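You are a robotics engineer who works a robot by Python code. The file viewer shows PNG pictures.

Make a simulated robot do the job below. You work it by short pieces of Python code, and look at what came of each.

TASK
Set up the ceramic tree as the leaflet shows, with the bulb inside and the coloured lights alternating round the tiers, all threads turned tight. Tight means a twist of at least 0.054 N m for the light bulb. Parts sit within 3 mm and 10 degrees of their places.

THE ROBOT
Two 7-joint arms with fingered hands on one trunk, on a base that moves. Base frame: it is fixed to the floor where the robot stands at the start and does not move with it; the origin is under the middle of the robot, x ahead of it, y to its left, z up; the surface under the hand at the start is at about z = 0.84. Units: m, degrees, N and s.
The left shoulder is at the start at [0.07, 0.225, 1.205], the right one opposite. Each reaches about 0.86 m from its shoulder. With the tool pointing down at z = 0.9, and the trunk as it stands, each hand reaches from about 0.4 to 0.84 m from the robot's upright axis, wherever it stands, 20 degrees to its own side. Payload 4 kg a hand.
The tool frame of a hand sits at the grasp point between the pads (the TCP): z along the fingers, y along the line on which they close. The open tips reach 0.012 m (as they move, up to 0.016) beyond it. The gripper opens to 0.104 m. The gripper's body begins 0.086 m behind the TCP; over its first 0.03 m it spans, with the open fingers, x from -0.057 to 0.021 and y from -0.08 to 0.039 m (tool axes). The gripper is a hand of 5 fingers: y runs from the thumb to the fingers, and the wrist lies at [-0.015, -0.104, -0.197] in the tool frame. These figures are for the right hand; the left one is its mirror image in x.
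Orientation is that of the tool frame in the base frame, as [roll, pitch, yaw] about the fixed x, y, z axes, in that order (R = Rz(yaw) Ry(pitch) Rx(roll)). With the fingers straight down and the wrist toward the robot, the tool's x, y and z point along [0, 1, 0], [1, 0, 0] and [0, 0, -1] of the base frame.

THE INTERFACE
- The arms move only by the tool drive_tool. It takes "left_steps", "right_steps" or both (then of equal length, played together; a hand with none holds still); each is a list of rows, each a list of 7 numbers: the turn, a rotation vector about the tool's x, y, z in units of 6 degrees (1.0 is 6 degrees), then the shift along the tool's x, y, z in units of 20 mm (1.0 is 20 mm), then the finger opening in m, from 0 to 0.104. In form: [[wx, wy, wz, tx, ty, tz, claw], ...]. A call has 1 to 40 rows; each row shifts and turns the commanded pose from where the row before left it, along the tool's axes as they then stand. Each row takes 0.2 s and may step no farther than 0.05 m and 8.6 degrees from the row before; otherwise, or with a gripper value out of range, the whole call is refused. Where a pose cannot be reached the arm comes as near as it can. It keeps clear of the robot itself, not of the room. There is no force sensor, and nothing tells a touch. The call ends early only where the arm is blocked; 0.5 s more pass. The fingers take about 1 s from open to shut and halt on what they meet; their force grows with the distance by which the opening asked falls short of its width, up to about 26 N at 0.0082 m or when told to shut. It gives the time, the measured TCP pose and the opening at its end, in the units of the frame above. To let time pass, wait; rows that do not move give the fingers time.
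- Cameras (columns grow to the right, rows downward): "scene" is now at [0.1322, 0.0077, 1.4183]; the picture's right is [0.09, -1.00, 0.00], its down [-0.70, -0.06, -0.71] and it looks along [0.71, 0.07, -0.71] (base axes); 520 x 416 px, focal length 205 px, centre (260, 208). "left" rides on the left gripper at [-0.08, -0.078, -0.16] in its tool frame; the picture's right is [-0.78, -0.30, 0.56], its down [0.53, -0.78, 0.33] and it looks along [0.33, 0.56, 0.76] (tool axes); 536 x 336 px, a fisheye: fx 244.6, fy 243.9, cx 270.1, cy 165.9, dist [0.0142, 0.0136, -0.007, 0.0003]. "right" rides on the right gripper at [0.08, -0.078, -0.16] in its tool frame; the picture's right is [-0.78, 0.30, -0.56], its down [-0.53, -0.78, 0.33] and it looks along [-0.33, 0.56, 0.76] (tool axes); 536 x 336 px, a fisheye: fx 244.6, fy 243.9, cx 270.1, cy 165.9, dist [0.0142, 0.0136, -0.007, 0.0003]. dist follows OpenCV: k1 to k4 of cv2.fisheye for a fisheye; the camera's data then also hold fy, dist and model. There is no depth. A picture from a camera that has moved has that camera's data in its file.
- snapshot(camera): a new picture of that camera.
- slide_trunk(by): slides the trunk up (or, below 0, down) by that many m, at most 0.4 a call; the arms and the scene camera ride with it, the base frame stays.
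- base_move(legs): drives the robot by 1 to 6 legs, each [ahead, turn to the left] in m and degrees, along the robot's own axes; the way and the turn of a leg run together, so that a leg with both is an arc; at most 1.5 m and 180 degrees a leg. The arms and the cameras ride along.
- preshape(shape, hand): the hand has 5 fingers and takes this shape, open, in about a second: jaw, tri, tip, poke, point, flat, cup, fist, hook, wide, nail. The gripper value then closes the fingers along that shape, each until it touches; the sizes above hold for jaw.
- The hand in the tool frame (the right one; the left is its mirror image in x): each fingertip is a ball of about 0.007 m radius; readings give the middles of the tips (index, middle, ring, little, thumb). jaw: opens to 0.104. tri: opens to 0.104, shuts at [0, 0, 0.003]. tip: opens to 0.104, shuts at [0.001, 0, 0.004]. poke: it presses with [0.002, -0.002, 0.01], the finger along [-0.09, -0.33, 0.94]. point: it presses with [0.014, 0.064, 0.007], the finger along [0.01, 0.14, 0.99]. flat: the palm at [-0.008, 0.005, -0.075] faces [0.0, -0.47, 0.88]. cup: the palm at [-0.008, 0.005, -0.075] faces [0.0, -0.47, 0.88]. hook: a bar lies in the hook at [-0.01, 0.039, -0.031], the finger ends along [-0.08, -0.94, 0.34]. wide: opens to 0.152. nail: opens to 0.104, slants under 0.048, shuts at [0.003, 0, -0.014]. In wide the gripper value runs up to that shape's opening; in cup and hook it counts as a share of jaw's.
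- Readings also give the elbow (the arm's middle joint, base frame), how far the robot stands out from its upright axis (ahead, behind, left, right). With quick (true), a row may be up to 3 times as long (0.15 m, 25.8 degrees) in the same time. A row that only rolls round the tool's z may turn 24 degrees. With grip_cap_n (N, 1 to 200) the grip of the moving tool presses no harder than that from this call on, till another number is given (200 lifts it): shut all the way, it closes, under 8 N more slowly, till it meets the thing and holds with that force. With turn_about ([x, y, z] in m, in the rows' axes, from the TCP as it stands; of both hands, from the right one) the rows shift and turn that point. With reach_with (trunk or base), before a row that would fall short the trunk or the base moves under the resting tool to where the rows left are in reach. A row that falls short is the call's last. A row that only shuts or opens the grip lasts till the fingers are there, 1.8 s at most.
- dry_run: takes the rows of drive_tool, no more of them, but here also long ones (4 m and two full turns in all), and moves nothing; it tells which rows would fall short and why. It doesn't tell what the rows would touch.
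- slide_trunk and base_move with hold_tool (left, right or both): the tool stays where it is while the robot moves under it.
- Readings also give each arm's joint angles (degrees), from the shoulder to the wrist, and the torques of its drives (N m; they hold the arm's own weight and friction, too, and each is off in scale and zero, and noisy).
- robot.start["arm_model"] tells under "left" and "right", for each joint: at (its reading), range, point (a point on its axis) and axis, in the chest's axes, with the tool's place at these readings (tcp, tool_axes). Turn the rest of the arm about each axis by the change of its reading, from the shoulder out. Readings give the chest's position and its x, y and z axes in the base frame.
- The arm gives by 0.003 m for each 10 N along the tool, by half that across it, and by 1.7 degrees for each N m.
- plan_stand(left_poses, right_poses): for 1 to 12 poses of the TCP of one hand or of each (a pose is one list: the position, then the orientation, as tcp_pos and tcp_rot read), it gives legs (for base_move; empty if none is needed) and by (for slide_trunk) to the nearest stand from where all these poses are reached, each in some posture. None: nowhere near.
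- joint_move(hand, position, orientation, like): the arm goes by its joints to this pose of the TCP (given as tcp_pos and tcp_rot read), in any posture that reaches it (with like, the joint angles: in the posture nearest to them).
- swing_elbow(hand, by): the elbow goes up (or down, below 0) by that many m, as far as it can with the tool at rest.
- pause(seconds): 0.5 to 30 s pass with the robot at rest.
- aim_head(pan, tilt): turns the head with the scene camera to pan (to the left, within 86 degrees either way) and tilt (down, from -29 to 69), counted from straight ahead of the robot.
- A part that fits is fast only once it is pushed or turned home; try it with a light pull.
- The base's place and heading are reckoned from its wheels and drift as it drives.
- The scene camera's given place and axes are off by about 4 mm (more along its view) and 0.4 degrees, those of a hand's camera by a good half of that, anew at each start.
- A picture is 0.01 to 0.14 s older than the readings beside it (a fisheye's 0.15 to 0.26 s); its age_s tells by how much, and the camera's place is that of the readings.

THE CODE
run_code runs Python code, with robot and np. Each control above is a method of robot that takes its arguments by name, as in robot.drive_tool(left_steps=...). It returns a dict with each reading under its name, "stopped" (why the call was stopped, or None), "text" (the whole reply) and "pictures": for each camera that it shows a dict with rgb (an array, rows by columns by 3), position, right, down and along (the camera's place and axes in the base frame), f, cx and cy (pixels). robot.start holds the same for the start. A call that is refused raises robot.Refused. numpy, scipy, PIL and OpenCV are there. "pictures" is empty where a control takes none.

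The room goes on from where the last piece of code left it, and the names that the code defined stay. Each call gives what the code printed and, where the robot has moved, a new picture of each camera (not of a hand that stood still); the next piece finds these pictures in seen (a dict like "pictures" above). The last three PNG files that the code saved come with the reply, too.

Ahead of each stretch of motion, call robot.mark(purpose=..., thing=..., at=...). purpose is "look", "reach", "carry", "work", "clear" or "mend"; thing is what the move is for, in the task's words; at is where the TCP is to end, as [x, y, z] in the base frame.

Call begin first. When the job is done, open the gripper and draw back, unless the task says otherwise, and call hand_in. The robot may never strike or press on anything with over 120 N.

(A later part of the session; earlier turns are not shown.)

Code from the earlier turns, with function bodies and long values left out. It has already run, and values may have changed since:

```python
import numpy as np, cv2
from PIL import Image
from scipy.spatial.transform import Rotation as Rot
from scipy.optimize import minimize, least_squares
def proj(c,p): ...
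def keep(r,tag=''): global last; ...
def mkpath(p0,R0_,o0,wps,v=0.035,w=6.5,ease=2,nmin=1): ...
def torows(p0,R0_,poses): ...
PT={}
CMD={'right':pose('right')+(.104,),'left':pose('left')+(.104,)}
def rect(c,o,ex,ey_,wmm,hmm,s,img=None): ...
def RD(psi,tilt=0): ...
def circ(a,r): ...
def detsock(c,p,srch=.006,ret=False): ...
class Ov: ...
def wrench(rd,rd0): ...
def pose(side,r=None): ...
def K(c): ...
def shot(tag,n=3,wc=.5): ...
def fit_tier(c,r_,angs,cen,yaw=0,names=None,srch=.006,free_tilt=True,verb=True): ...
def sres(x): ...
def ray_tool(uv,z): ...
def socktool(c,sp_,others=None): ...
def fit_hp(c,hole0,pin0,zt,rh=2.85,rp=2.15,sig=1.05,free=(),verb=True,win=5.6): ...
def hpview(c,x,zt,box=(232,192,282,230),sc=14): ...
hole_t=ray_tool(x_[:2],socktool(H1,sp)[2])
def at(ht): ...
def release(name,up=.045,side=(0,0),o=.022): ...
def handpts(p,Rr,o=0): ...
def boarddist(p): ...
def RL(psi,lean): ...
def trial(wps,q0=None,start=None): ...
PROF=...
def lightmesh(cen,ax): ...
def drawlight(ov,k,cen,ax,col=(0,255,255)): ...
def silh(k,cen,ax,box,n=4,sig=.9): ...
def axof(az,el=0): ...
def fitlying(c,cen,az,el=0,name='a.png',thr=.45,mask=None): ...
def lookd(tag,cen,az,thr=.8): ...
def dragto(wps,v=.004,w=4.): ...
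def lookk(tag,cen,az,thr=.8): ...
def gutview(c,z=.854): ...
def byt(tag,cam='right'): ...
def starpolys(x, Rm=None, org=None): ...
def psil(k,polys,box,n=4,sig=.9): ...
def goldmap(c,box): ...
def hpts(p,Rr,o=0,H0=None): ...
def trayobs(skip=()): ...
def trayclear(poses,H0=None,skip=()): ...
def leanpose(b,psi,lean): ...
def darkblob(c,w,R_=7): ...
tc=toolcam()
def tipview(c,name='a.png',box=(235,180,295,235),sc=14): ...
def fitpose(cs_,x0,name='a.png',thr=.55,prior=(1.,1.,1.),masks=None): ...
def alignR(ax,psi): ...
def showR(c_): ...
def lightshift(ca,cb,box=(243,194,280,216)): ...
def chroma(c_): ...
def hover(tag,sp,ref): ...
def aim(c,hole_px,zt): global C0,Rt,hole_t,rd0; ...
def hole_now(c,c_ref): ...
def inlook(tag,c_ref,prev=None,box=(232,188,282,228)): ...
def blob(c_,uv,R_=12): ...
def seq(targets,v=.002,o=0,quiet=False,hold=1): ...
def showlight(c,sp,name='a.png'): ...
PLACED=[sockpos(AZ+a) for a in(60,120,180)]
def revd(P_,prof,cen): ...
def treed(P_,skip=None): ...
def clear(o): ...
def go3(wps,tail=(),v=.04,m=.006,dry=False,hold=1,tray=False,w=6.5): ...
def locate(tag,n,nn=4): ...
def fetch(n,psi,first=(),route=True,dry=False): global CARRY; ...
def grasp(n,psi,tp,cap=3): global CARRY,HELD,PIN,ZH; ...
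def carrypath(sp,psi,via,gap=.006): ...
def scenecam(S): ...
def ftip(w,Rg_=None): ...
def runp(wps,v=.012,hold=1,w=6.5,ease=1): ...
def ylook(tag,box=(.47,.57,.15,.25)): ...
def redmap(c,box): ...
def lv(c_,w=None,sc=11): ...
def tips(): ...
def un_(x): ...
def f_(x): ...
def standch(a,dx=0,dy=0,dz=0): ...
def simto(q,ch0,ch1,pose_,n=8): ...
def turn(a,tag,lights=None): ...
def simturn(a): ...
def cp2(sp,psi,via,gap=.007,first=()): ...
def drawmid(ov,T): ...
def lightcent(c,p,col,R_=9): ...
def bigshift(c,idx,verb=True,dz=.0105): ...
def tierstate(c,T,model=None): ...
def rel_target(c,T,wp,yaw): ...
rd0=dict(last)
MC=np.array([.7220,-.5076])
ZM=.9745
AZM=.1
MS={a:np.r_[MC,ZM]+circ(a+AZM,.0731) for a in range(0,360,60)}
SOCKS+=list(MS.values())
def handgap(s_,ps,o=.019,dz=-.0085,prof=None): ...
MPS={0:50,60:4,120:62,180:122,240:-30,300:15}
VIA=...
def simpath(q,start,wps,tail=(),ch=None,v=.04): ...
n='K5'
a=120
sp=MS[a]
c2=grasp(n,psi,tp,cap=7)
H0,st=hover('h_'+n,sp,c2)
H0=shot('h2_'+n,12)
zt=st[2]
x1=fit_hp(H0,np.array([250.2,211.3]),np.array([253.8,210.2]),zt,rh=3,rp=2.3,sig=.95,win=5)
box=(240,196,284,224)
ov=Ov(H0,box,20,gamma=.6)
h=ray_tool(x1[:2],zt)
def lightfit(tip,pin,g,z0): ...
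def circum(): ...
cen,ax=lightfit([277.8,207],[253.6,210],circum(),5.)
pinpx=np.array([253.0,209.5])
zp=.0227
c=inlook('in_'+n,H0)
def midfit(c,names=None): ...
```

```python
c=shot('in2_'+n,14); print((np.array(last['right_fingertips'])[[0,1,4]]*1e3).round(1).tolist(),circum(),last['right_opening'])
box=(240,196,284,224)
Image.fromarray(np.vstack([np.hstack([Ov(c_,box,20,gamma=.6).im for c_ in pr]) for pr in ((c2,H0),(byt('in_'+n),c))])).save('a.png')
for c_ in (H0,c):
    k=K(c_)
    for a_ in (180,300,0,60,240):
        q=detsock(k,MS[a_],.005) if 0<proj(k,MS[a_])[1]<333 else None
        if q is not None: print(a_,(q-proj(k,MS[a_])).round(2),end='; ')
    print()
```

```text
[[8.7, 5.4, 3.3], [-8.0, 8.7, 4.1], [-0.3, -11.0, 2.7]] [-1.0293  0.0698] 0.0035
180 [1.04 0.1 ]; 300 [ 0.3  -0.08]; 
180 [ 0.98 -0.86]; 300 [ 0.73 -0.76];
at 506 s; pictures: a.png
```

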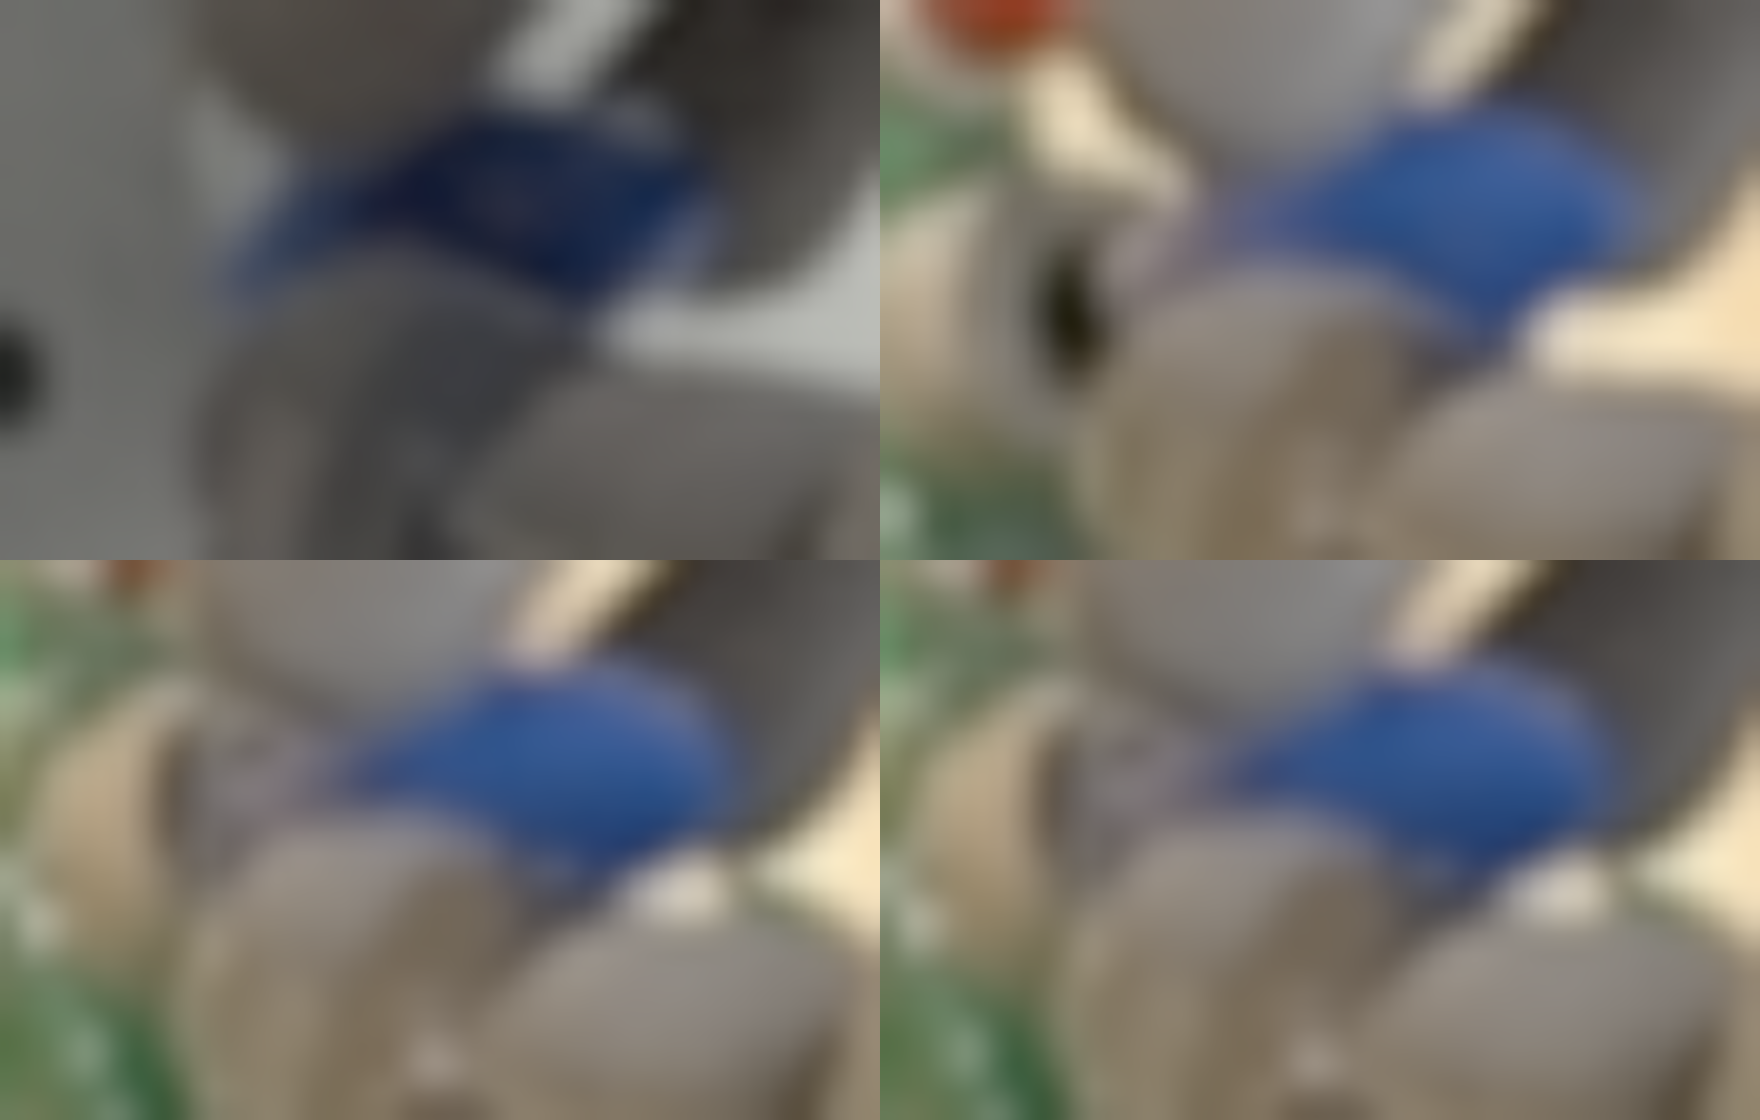

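```python
def patchshift(ca,cb,P0,half=.012,nrm=(0,0,1),s=4):
    """shift (mm, in the plane) of the patch round the world point P0 from picture ca to cb"""
    f=lambda c_:cv2.GaussianBlur(np.asarray(rect(K(c_),P0+[half,half,0],np.array([0,-1.,0]),np.array([-1.,0,0]),half*2e3,half*2e3,s),np.float32).mean(2),(0,0),2)
    Wm=np.eye(2,3,dtype=np.float32); cc,Wm=cv2.findTransformECC(f(ca),f(cb),Wm,cv2.MOTION_TRANSLATION,(3,100,1e-6),None,1); return np.r_[-Wm[1,2]/s,-Wm[0,2]/s].round(2),round(cc,3)
for nm,P0,hf in (('y151',SOCKS[2]+[0,0,.005],.014),('r211',SOCKS[3]+[0,0,.005],.01),('m180',MS[180],.01),('m300',MS[300],.007),('neck',np.r_[MC,1.034],.019),('stand',PT['sFR']+[0,0,.003],.02)):
    try: print(nm,patchshift(H0,c,P0,hf))
    except Exception as e: print(nm,str(e)[:60])
print(wrench(last,rd0))
```

```text
y151 (array([-0.17,  0.84], dtype=float32), 0.972)
r211 (array([0.53, 2.58], dtype=float32), 0.723)
m180 (array([0.02, 0.73], dtype=float32), 0.995)
m300 (array([0.69, 0.63], dtype=float32), 0.983)
neck (array([0.25, 0.91], dtype=float32), 0.993)
stand (array([-0.19,  1.29], dtype=float32), 0.974)
(array([ 0.1,  0.1, -1.1]), array([ 0.037, -0.018,  0.036]))
at 506 s; pictures: none, as the robot has not moved
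```

```python
Rt=c['tool'][1]; p=CMD['right'][0]
seq([p+Rt@np.array([0,.0012,.0008]),p+Rt@np.array([0,.0021,.0032])],v=.0013); cb=shot('in3_'+n,10)
print('hole',(hole_now(cb,H0)*1e3).round(1),'F',wrench(last,rd0)[0],circum(),last['right_opening'])
for nm,P0,hf in (('y151',SOCKS[2]+[0,0,.005],.014),('m180',MS[180],.01),('m300',MS[300],.007),('neck',np.r_[MC,1.034],.019)): print(nm,patchshift(H0,cb,P0,hf))
Image.fromarray(np.hstack([Ov(c_,box,20,gamma=.6).im for c_ in (c,cb)])).save('a.png')
```

```text
t 506.8  pos [ 0.6849 -0.4442  0.9921] err [-2.8 -1.  -1. ]
hole [-2.1 -0.3 17.6] F [-0.3  0.3 -0.5] [-1.6583 -0.1761] 0.0049
y151 (array([-1.02,  1.37], dtype=float32), 0.974)
m180 (array([-0.92,  2.09], dtype=float32), 0.994)
m300 (array([-1.61,  1.23], dtype=float32), 0.932)
neck (array([-1.9,  1.5], dtype=float32), 0.979)
at 507 s; pictures: scene, right, a.png
```

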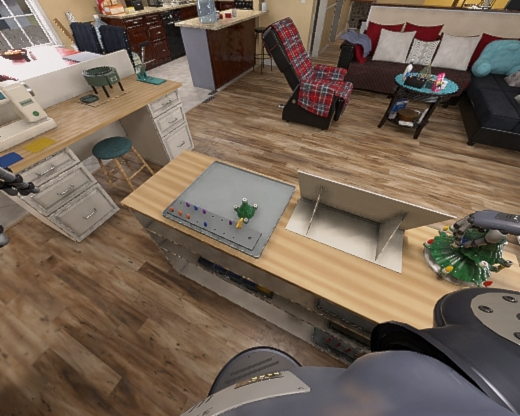

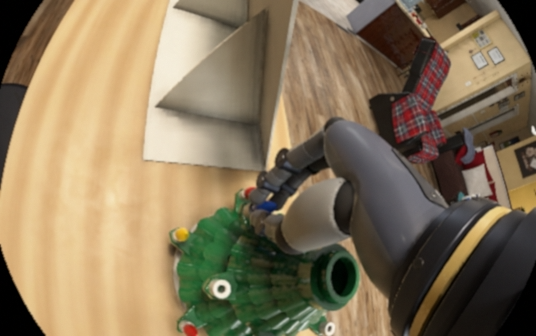

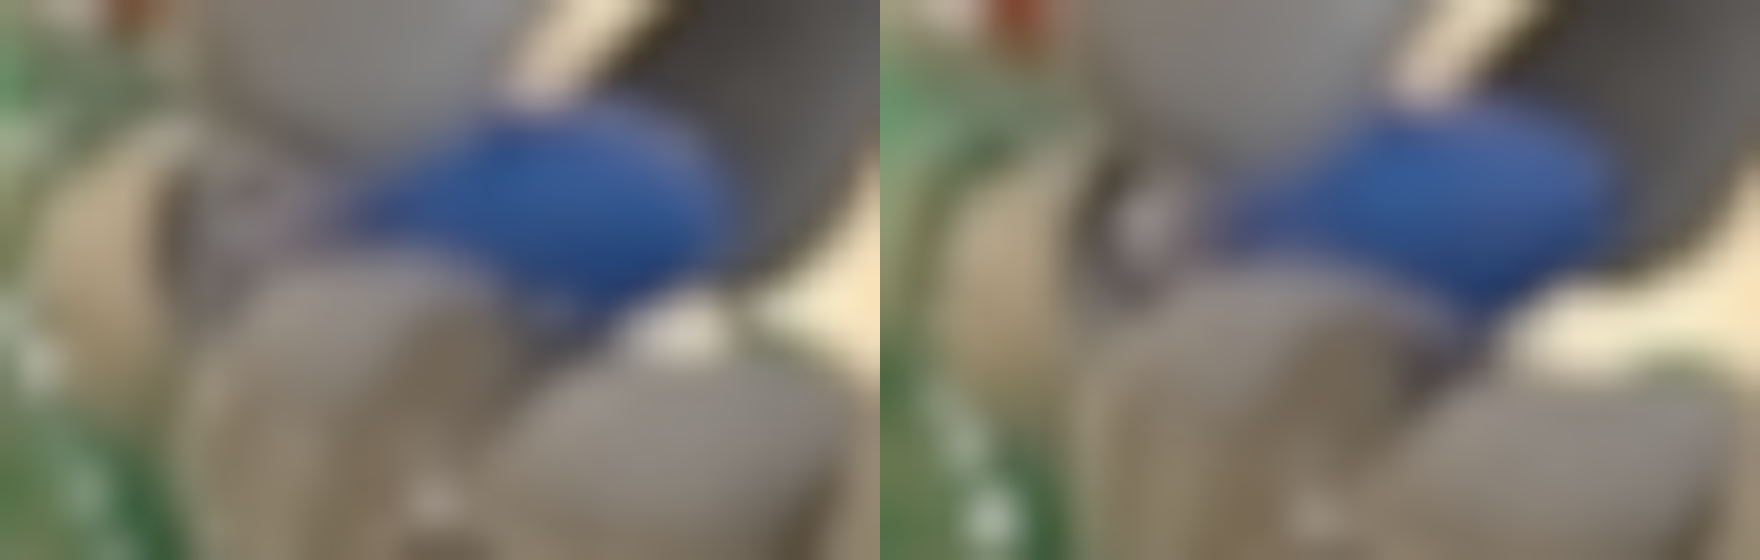

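```python
robot.mark(purpose='work',thing='blue light',at=[float(x) for x in sp+[0,0,.015]])
p=CMD['right'][0]; P1=mkpath(p,CMD['right'][1],0,[(p+Rt@np.array([.0008,.0012,.0024]),CMD['right'][1],0)],.0012,ease=0); P1+=P1[-1:]
r=keep(robot.drive_tool(right_steps=torows(p,CMD['right'][1],P1),grip_cap_n=3)); CMD['right']=P1[-1]; cc_=shot('in4_'+n,10)
print('hole',(hole_now(cc_,H0)*1e3).round(1),'F',wrench(last,rd0)[0],circum(),last['right_opening'])
for nm,P0,hf in (('y151',SOCKS[2]+[0,0,.005],.014),('m180',MS[180],.01),('m300',MS[300],.007),('neck',np.r_[MC,1.034],.019)): print(nm,patchshift(H0,cc_,P0,hf))
Image.fromarray(np.hstack([Ov(c_,box,20,gamma=.6).im for c_ in (cb,cc_)])).save('a.png')
```

```text
hole [-2.5 -2.5 16.3] F [-1.   0.5 -0.3] [-0.7976 -0.459 ] 0.0045
y151 (array([-0.27,  1.45], dtype=float32), 0.984)
m180 (array([0.73, 2.71], dtype=float32), 0.992)
m300 (array([0.44, 1.26], dtype=float32), 0.585)
neck (array([0.75, 1.23], dtype=float32), 0.948)
at 508 s; pictures: scene, a.png
```

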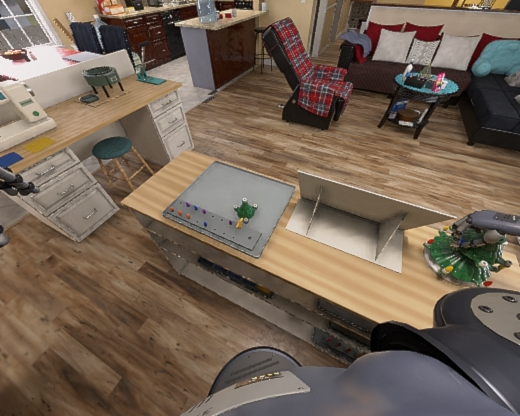

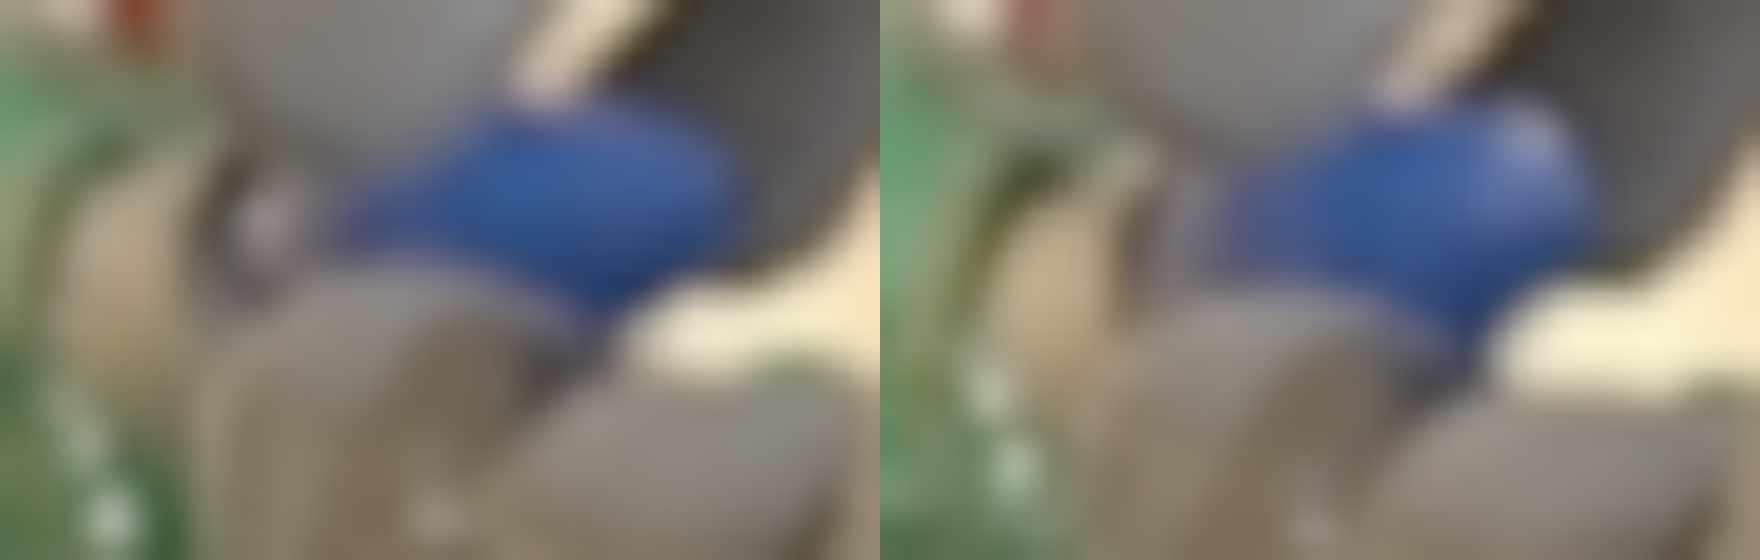

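```python
c=release('blue light',up=.05,side=(-.012,.004),o=.019); CARRY=np.zeros((0,4)); showlight(c,sp); x=midfit(c); print(x)
```

```text
t 510.1  [ 0.6729 -0.4373  1.0405] 0.0187
tier [3, 5] centre [ 0.7228 -0.5059  0.9763] rot [-0.05 -0.05 -1.26] rms 0.0
[ 0.7228 -0.5059  0.9763 -0.0008 -0.0008 -0.022 ]
at 510 s; pictures: scene, right, a.png
```

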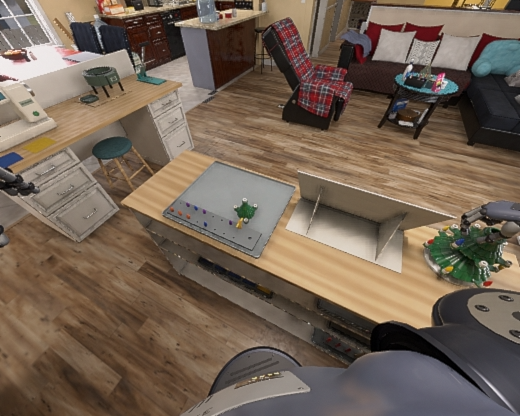

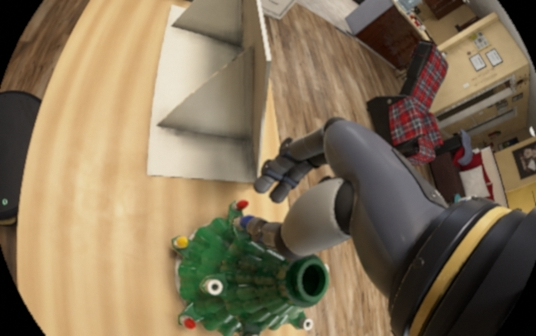

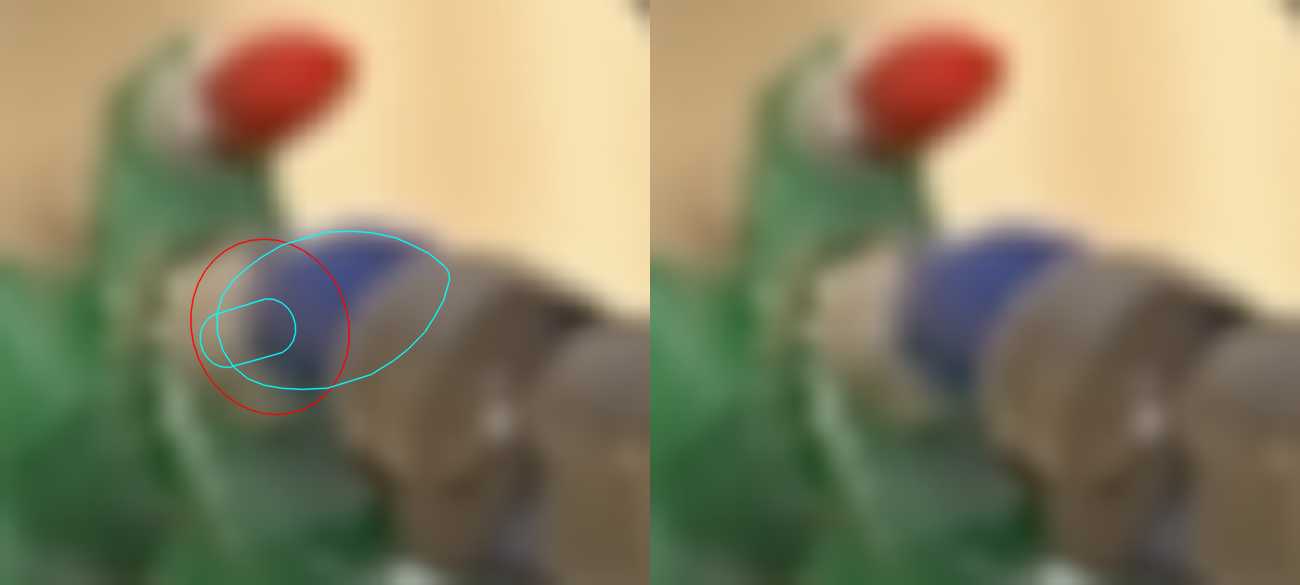

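```python
def setmid(az):
    global AZM; AZM=az
    for i,a_ in enumerate(range(0,360,60)):
        new=np.r_[MC,ZM]+circ(a_+AZM,.0731)
        for s_ in PLACED:
            if np.linalg.norm(s_-new)<.01: s_[:]=new
        MS[a_][:]=new
PLACED.append(sp.copy()); SKIP=None; setmid(-1.0); LOFF=np.array([-.0004,.0004,.0045])
n='F4'; psi=50; c,tp,e=fetch(n,psi,first=[([.575,-.425,1.02],RD(52),.022)])
```

```text
27 rows every row is in reach | elb 51 fore 71 wr 91 cam 127 hand 34 tree 30 | err 0 25:54 4:133 -107:-61 65:137 -19:26 -80:46 56:97 step 11
   nearest thing 32 mm (9, (np.int64(6), np.int64(11))) lowest knuckle 0.8858 cam [0.343 0.335 1.057]
t 515.8  pos [0.455  0.3429 0.8974] err [-0.8  0.6  0.6] open 0.0207 q [56.1, 4.9, -74.2, 64.8, 23.1, -64.2, 59.2]
pnp n 8 d mm [-0.1 -0.1  0.6] deg [0.03 0.01 0.14] rms px 0.32
   F4 in tool [-0.8  0.1 28.3]
at 516 s; pictures: scene, right
```

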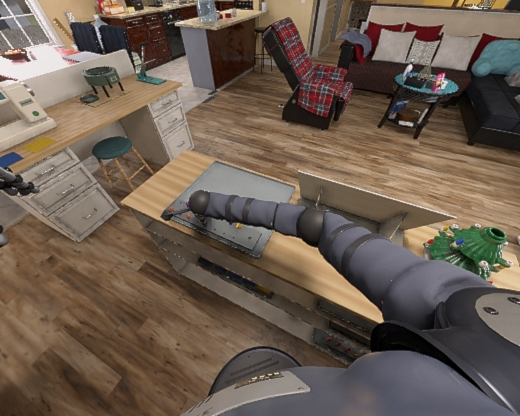

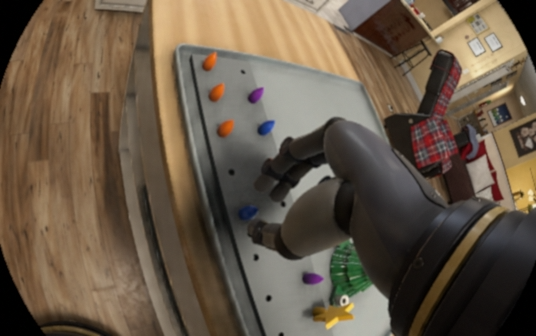

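```python
a=0; sp=MS[a]; DEST=sp+[0,0,.016]; c2=grasp(n,psi,tp,cap=7)
```

```text
5 rows every row is in reach | elb 116 fore 136 wr 237 cam 363 hand 273 tree 200 | err 0 55:56 4:5 -75:-74 62:65 22:23 -64:-61 59:60 step 1
t 517.2  pos [0.4564 0.3423 0.8722] err [ 0.6  0.  -0.6] open 0.0207 q [54.5, 3.7, -74.6, 61.0, 21.6, -60.8, 59.3]
pnp n 8 d mm [-0.6 -0.7 -0.7] deg [0.08 0.04 0.12] rms px 0.38
   F4 in tool [0.1 0.5 3.4]
t 518.3 open 0.0031 tips [[9.2, 11.3, 4.1], [-7.8, 10.3, 5.0], [0.0, -9.2, 3.8]] 
pnp n 7 d mm [-0.6 -0.2 -0.7] deg [ 0.01  0.   -0.03] rms px 0.09
   F4 in tool [-0.4  0.1  3.6]
t 519.7 stopped None pos [0.4553 0.3417 0.9055] err mm [-0.5 -0.6 -1.3] deg [-0.1 -0.3 -0.1] open 0.004 q [56.2, 5.2, -72.9, 66.1, 23.0, -65.6, 58.5]
   tips [[8.2, 10.4, 3.9], [-8.9, 9.9, 3.7], [0.0, -9.2, 3.8]] held [-0.2  0.3] 3.5
at 520 s; pictures: scene, right, a.png
```

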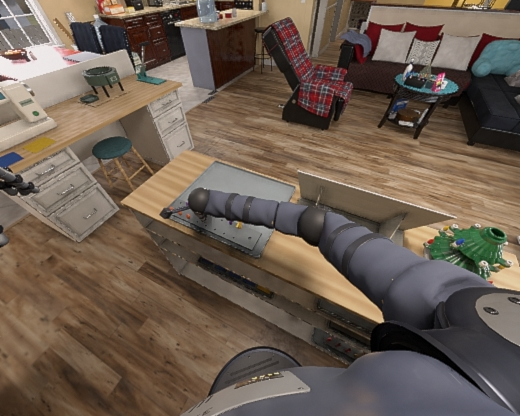

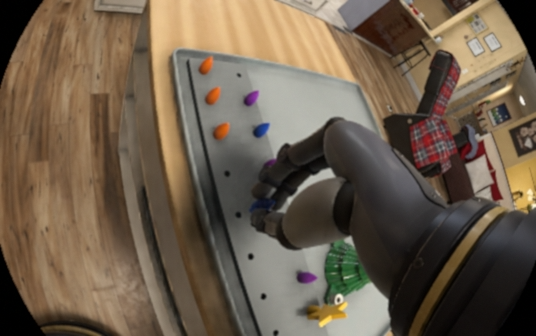

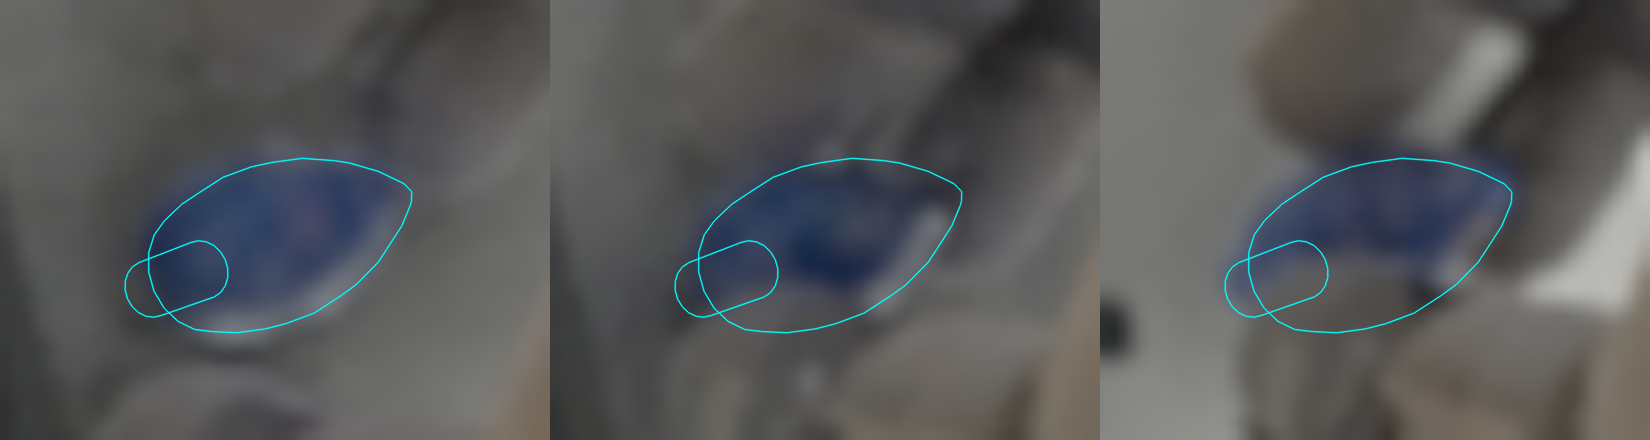

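```python
SKIP=sp; PIN=np.array([0,.001]); ZH=.004
r=go3(*cp2(sp,MPS[a],VIA[a],gap=.007,first=[([.47,.29,.94],RD(49),0),([.495,.18,.958],RD(48),0)]),v=.038)
H0,st=hover('h_'+n,sp,c2); print(last['right_opening'],(np.array(last['right_fingertips'])[[0,1,4]]*1e3).round(1).tolist(),circum())
```

```text
37 rows every row is in reach | elb 42 fore 62 wr 96 cam 136 hand 67 tree 16 | err 0 26:61 7:136 -109:-66 31:139 -27:27 -77:65 59:105 step 14
t 527.3  pos [ 0.791  -0.5119  1.0031] err [-3.4 -2.2 -1.9] open 0.0036 q [46.8, 92.1, -91.5, 33.0, -9.7, 62.5, 90.6]
plate [-1.1  0.8  0. ] 0.96 gap 5.7 pred hole px [250. 209.] pin px [250.9 210.1]
0.0036 [[8.7, 9.6, 3.3], [-9.5, 8.9, 4.0], [-1.3, -8.1, 3.1]] [-0.1569  2.929 ]
at 527 s; pictures: scene, right, a.png
```

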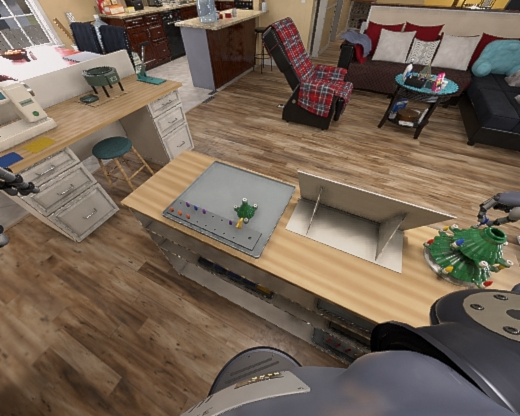

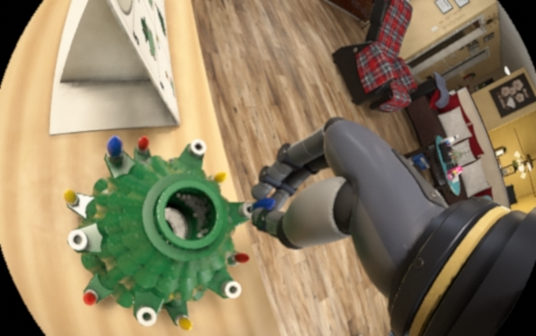

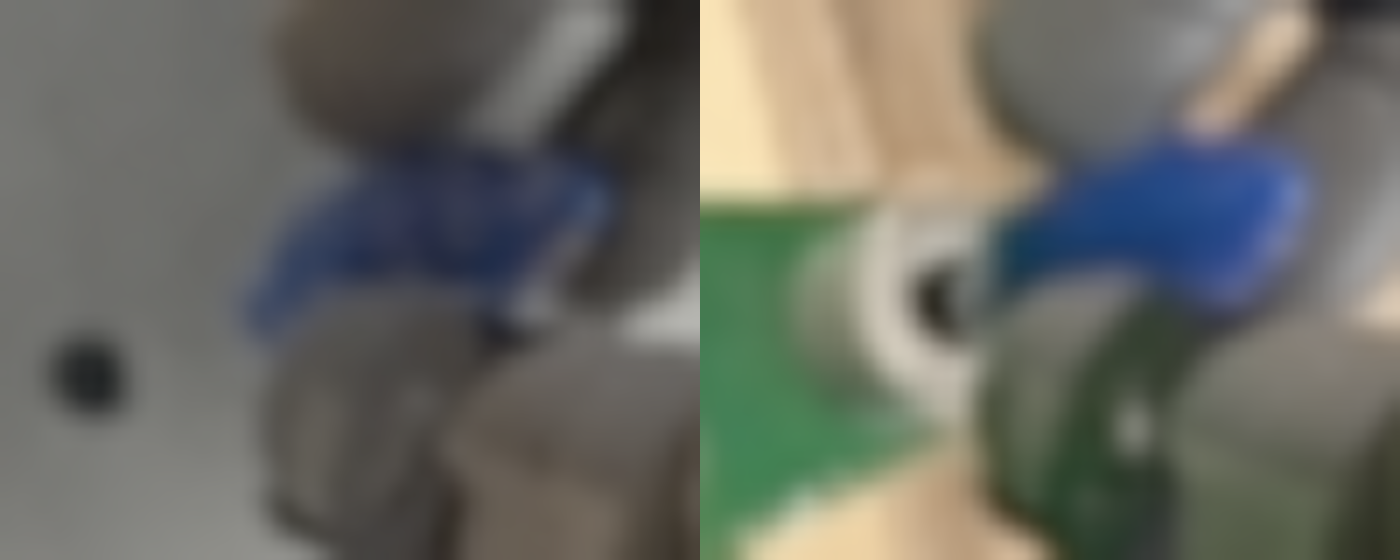

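```python
H0=shot('h2_'+n,12); x=midfit(H0,names=[1,3,4,5]); s0=x[:3]+Rot.from_rotvec(x[3:]).as_matrix()@circ(AZM,.0731); st=socktool(H0,s0); zt=st[2]; print(st*1e3,proj(tc,st))
x1=fit_hp(H0,np.array([249.3,208.7]),np.array([252,208.8]),zt,rh=3,rp=2.3,sig=.95,win=5)
box=(238,194,282,222); ov=Ov(H0,box,20,gamma=.8); h=ray_tool(x1[:2],zt); ov.hc(tc,h,.003); ov.hc(tc,h,.0072)
cen,ax=lightfit([275.4,201.3],x1[2:4],circum(),5.5); drawlight(ov,tc,cen,ax)
Image.fromarray(np.hstack([Ov(H0,box,20,gamma=.8).im,ov.im])).save('b.png'); print(h*1e3)
showlight(H0,x[:3]+Rot.from_rotvec(x[3:]).as_matrix()@circ(AZM+120,.0731))
```

```text
tier [1, 3, 4, 5] centre [ 0.723  -0.5081  0.9742] rot [ 0.1   0.62 -0.16] rms 0.05
[-1.0766  4.0948 30.2373] [249.2809 209.1336]
hole [249.39 209.22] pin [250.96 208.8 ] r [3.   2.3  0.95] rms 6.4
light [-0.3   2.15  5.79 -0.04 -0.01] [ 0.1 -0.4  0.1 -0.2 -0.2 -0.8  0.3] tilt 2.2 pin end [ 0.3  2.4 23.6]
[-1.213   4.0731 30.2373]
at 527 s; pictures: b.png, a.png
```

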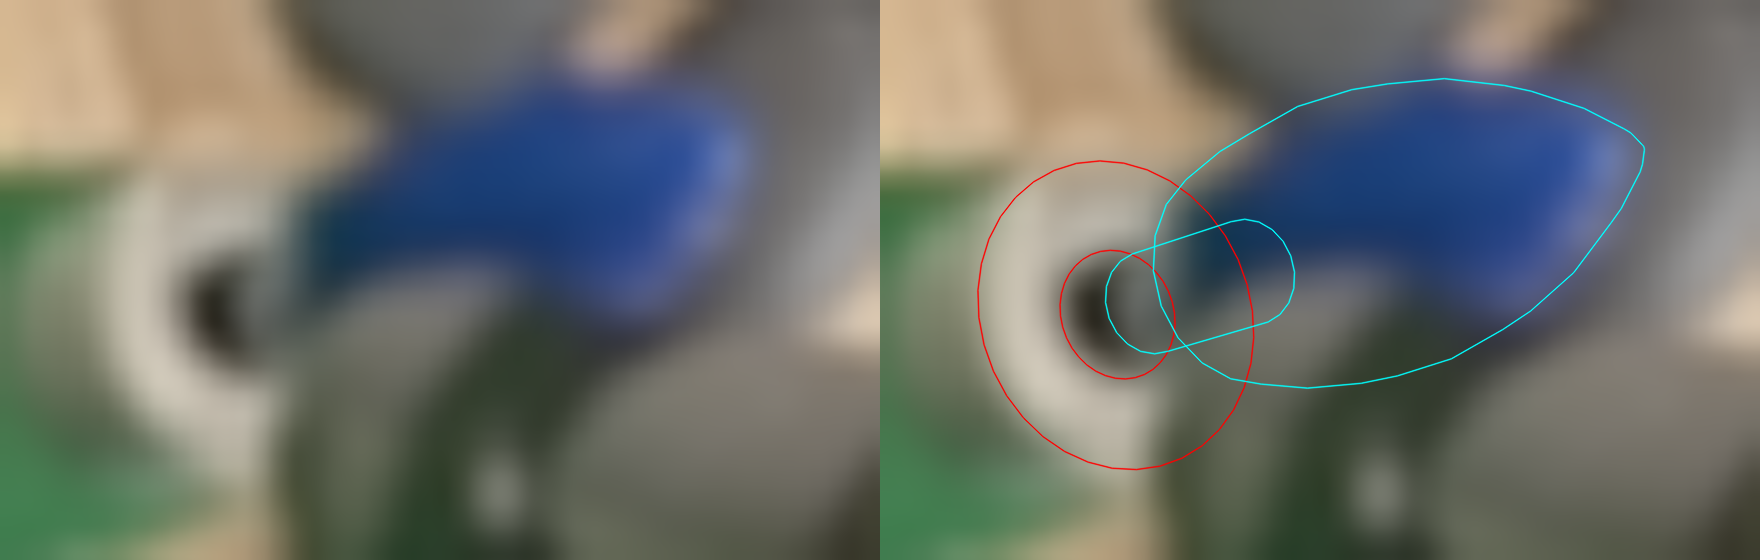

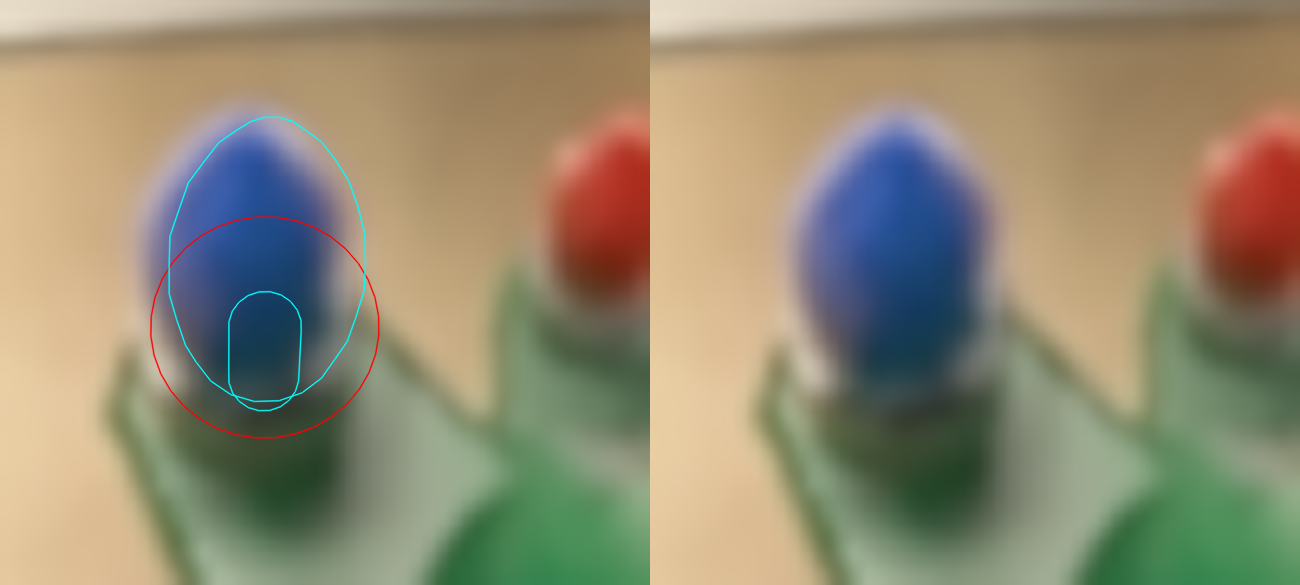

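```python
aim(H0,x1[:2],zt); pinpx=np.array([251.5,208.6]); zp=.0235; pin_t=ray_tool(pinpx,zp); print(hole_t*1e3,pin_t*1e3)
def holeby(c,names,a_,off=np.zeros(3)):
    x=fit_tier(c,.0731,[AZM+60*i for i in range(6)],np.r_[MC,ZM],names=names); h=socktool(c,x[:3]+Rot.from_rotvec(x[3:]).as_matrix()@circ(AZM+a_,.0731))+off
    print('   hole in tool',(h*1e3).round(1),'px',proj(tc,h).round(1),'F',wrench(last,rd0)[0],'open',last['right_opening'],circum().round(1)); return h
def look2(tag,names,a_,prev,off=np.zeros(3)):
    c=shot(tag,10); h=holeby(c,names,a_,off); ov=Ov(c,box,20,gamma=.75); ov.hc(tc,h,.003); ov.hc(tc,h,.0072); Image.fromarray(np.hstack([Ov(prev,box,20,gamma=.75).im,ov.im])).save('a.png'); return c,h
off=hole_t-st; NM=[1,3,4,5]
seq([at(pin_t+[0,0,.002])],v=.002); c,h=look2('in_'+n,NM,0,H0,off)
```

```text
[-1.213   4.0731 30.2373] [-0.0457  2.6102 23.5   ]
t 528.3  pos [ 0.7934 -0.5106  0.9979] err [-2.8 -1.3 -2.4]
tier [1, 3, 4, 5] centre [ 0.7231 -0.5074  0.9734] rot [ 0.01  0.27 -0.13] rms 0.05
   hole in tool [-0.6  3.  24.6] px [251.5 208.7] F [-0.7  0.   1.1] open 0.0036 [-0.2  2.9]
at 528 s; pictures: scene, right, a.png
```

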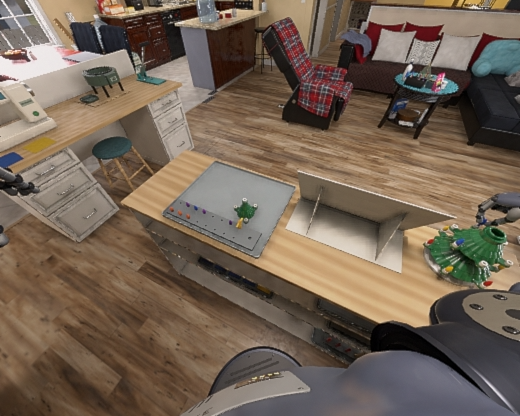

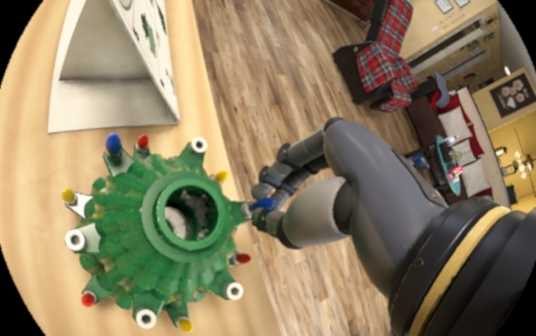

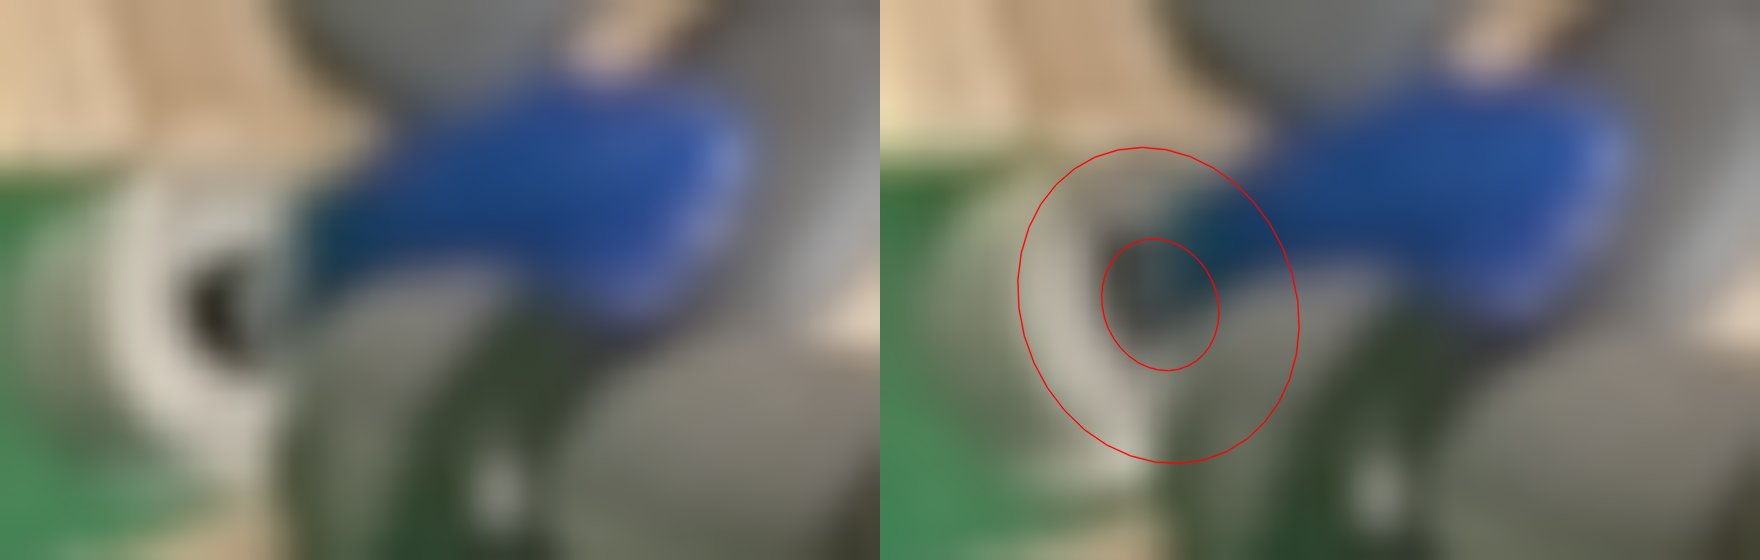

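```python
def tohole(h,ht,v=.0017,**kw):
    p,Rr,o=CMD['right']; P1=mkpath(p,Rr,0,[(p+c['tool'][1]@(h-np.array(ht)),Rr,0)],v,ease=0); P1+=P1[-1:]
    r=keep(robot.drive_tool(right_steps=torows(p,Rr,P1),**kw)); CMD['right']=P1[-1]; print('t',r['time'],r['stopped'] or '','err',((pose('right')[0]-P1[-1][0])*1e3).round(1))
tohole(h,[-.0003,.0028,.0195]); prev=c; c,h=look2('in2_'+n,NM,0,prev,off)
```

```text
t 529.3  err [-2.5 -1.4 -2.7]
tier [1, 3, 4, 5] centre [ 0.7231 -0.5066  0.974 ] rot [ 0.04  0.35 -0.75] rms 0.03
   hole in tool [-0.3  2.3 19.1] px [254.1 208. ] F [-0.5 -0.6  1.1] open 0.0036 [-0.2  2.9]
at 529 s; pictures: scene, right, a.png
```

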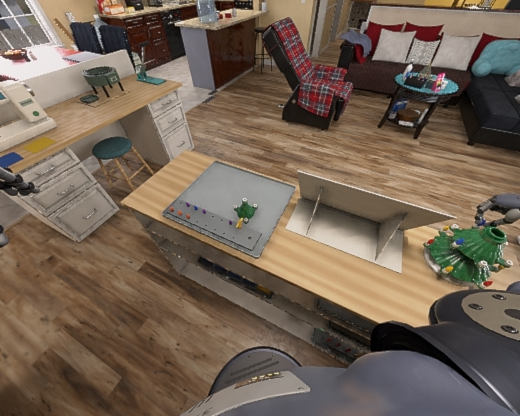

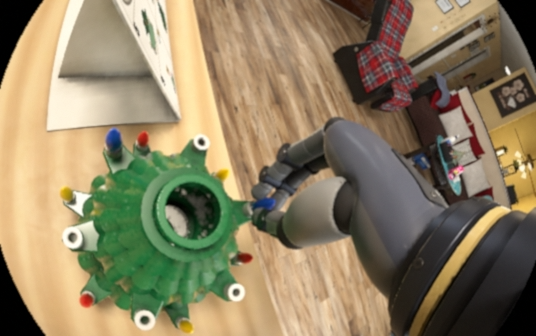

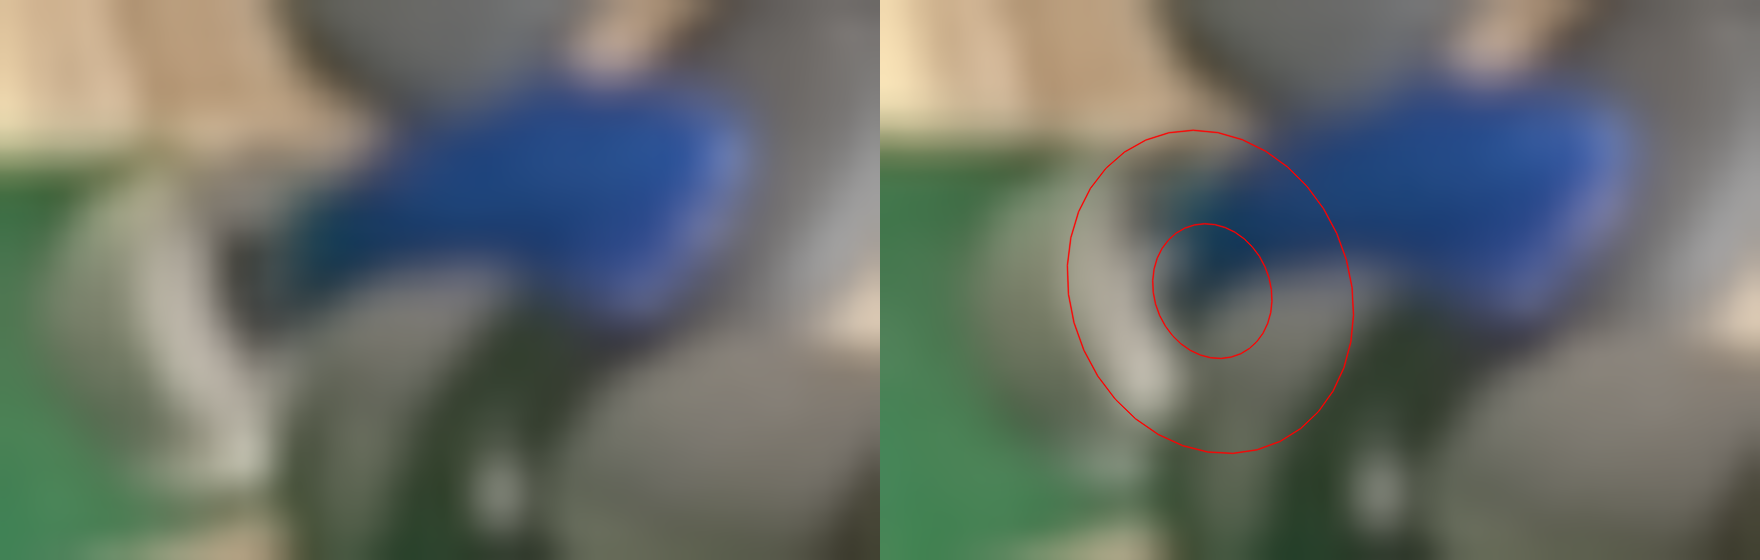

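```python
robot.mark(purpose='work',thing='blue light',at=[float(x) for x in sp+[0,0,.015]])
tohole(h,[-.0004,.0024,.0148]); prev=c; c,h=look2('seat_'+n,NM,0,prev,off); print(lightshift(H0,c))
```

```text
t 530.5  err [-2.4 -1.8 -1.4]
tier [1, 3, 4, 5] centre [ 0.7228 -0.5072  0.9743] rot [-0.17  0.78 -0.94] rms 0.07
   hole in tool [-0.5  2.5 15.9] px [256.3 207.3] F [-1.3 -0.1 -0.3] open 0.0036 [-0.2  2.9]
(array([ 0.28, -0.12]), np.float32(0.6), 0.972)
at 531 s; pictures: scene, right, a.png
```

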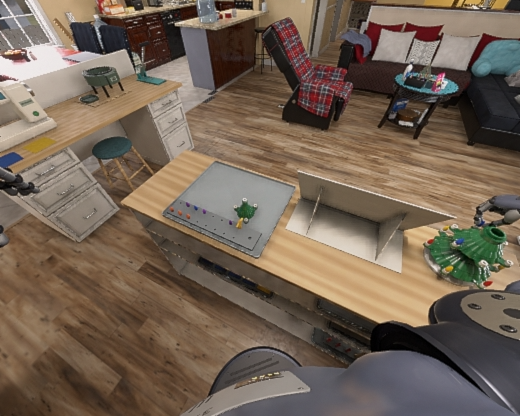

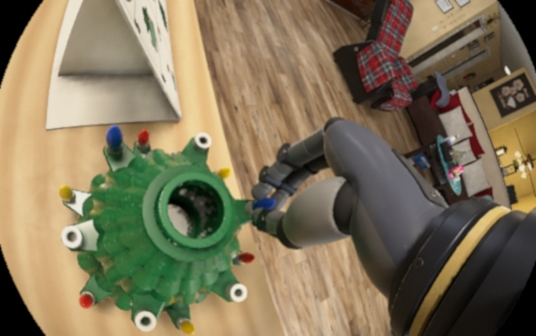

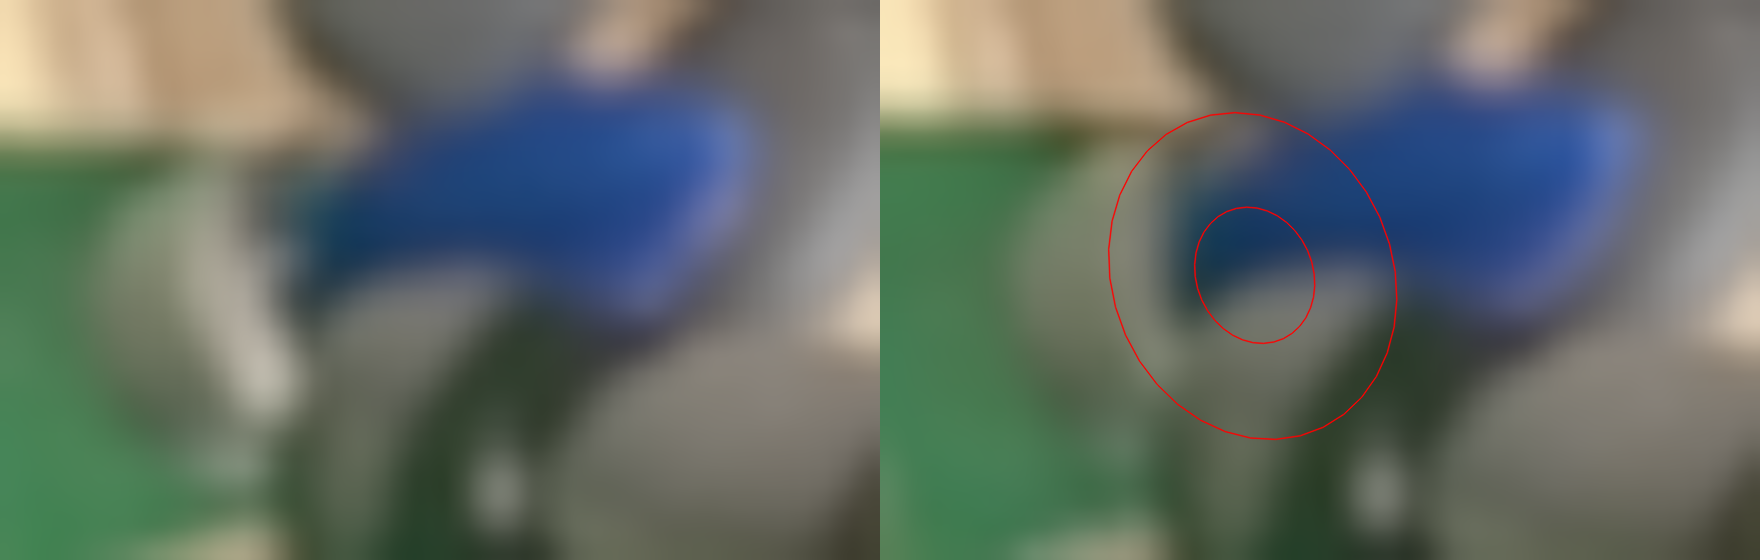

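```python
c=release('blue light',up=.075,side=(-.004,0),o=.019); CARRY=np.zeros((0,4)); x=midfit(c,names=[1,3,4,5]); bs=bigshift(c,[1,2,3])
def showl(c,sps,name='a.png',sc=11):
    k=K(c); ims=[]
    for s_ in sps:
        u,v=proj(k,s_+[0,0,.008]).round().astype(int); u=int(np.clip(u,20,515)); v=int(np.clip(v,20,315)); b=(u-20,v-20,u+20,v+20); ov=Ov(c,b,sc,gamma=.8); ov.hc(k,s_,.0072); drawlight(ov,k,s_+[0,0,.0095],np.array([0,0,1.])); ims.append(np.vstack([ov.im,Ov(c,b,sc,gamma=.8).im]))
    Image.fromarray(np.hstack(ims)).save(name)
msock=lambda x,a_:x[:3]+Rot.from_rotvec(x[3:]).as_matrix()@circ(AZM+a_,.0731)
showl(c,[msock(x,0),msock(x,120)])
```

```text
t 532.9  [ 0.7894 -0.5108  1.0645] 0.0212
tier [1, 3, 4, 5] centre [ 0.7233 -0.5063  0.9763] rot [-0.06  0.46 -0.94] rms 0.05
big shift [1.2 1.3 0.7] yaw -0.98 res px [-0.1  0.  -0.1  0.2  0.2 -0.2] each [[3.2, 1.6], [2.1, 3.1], [-0.0, 2.5]]
at 533 s; pictures: scene, right, a.png
```

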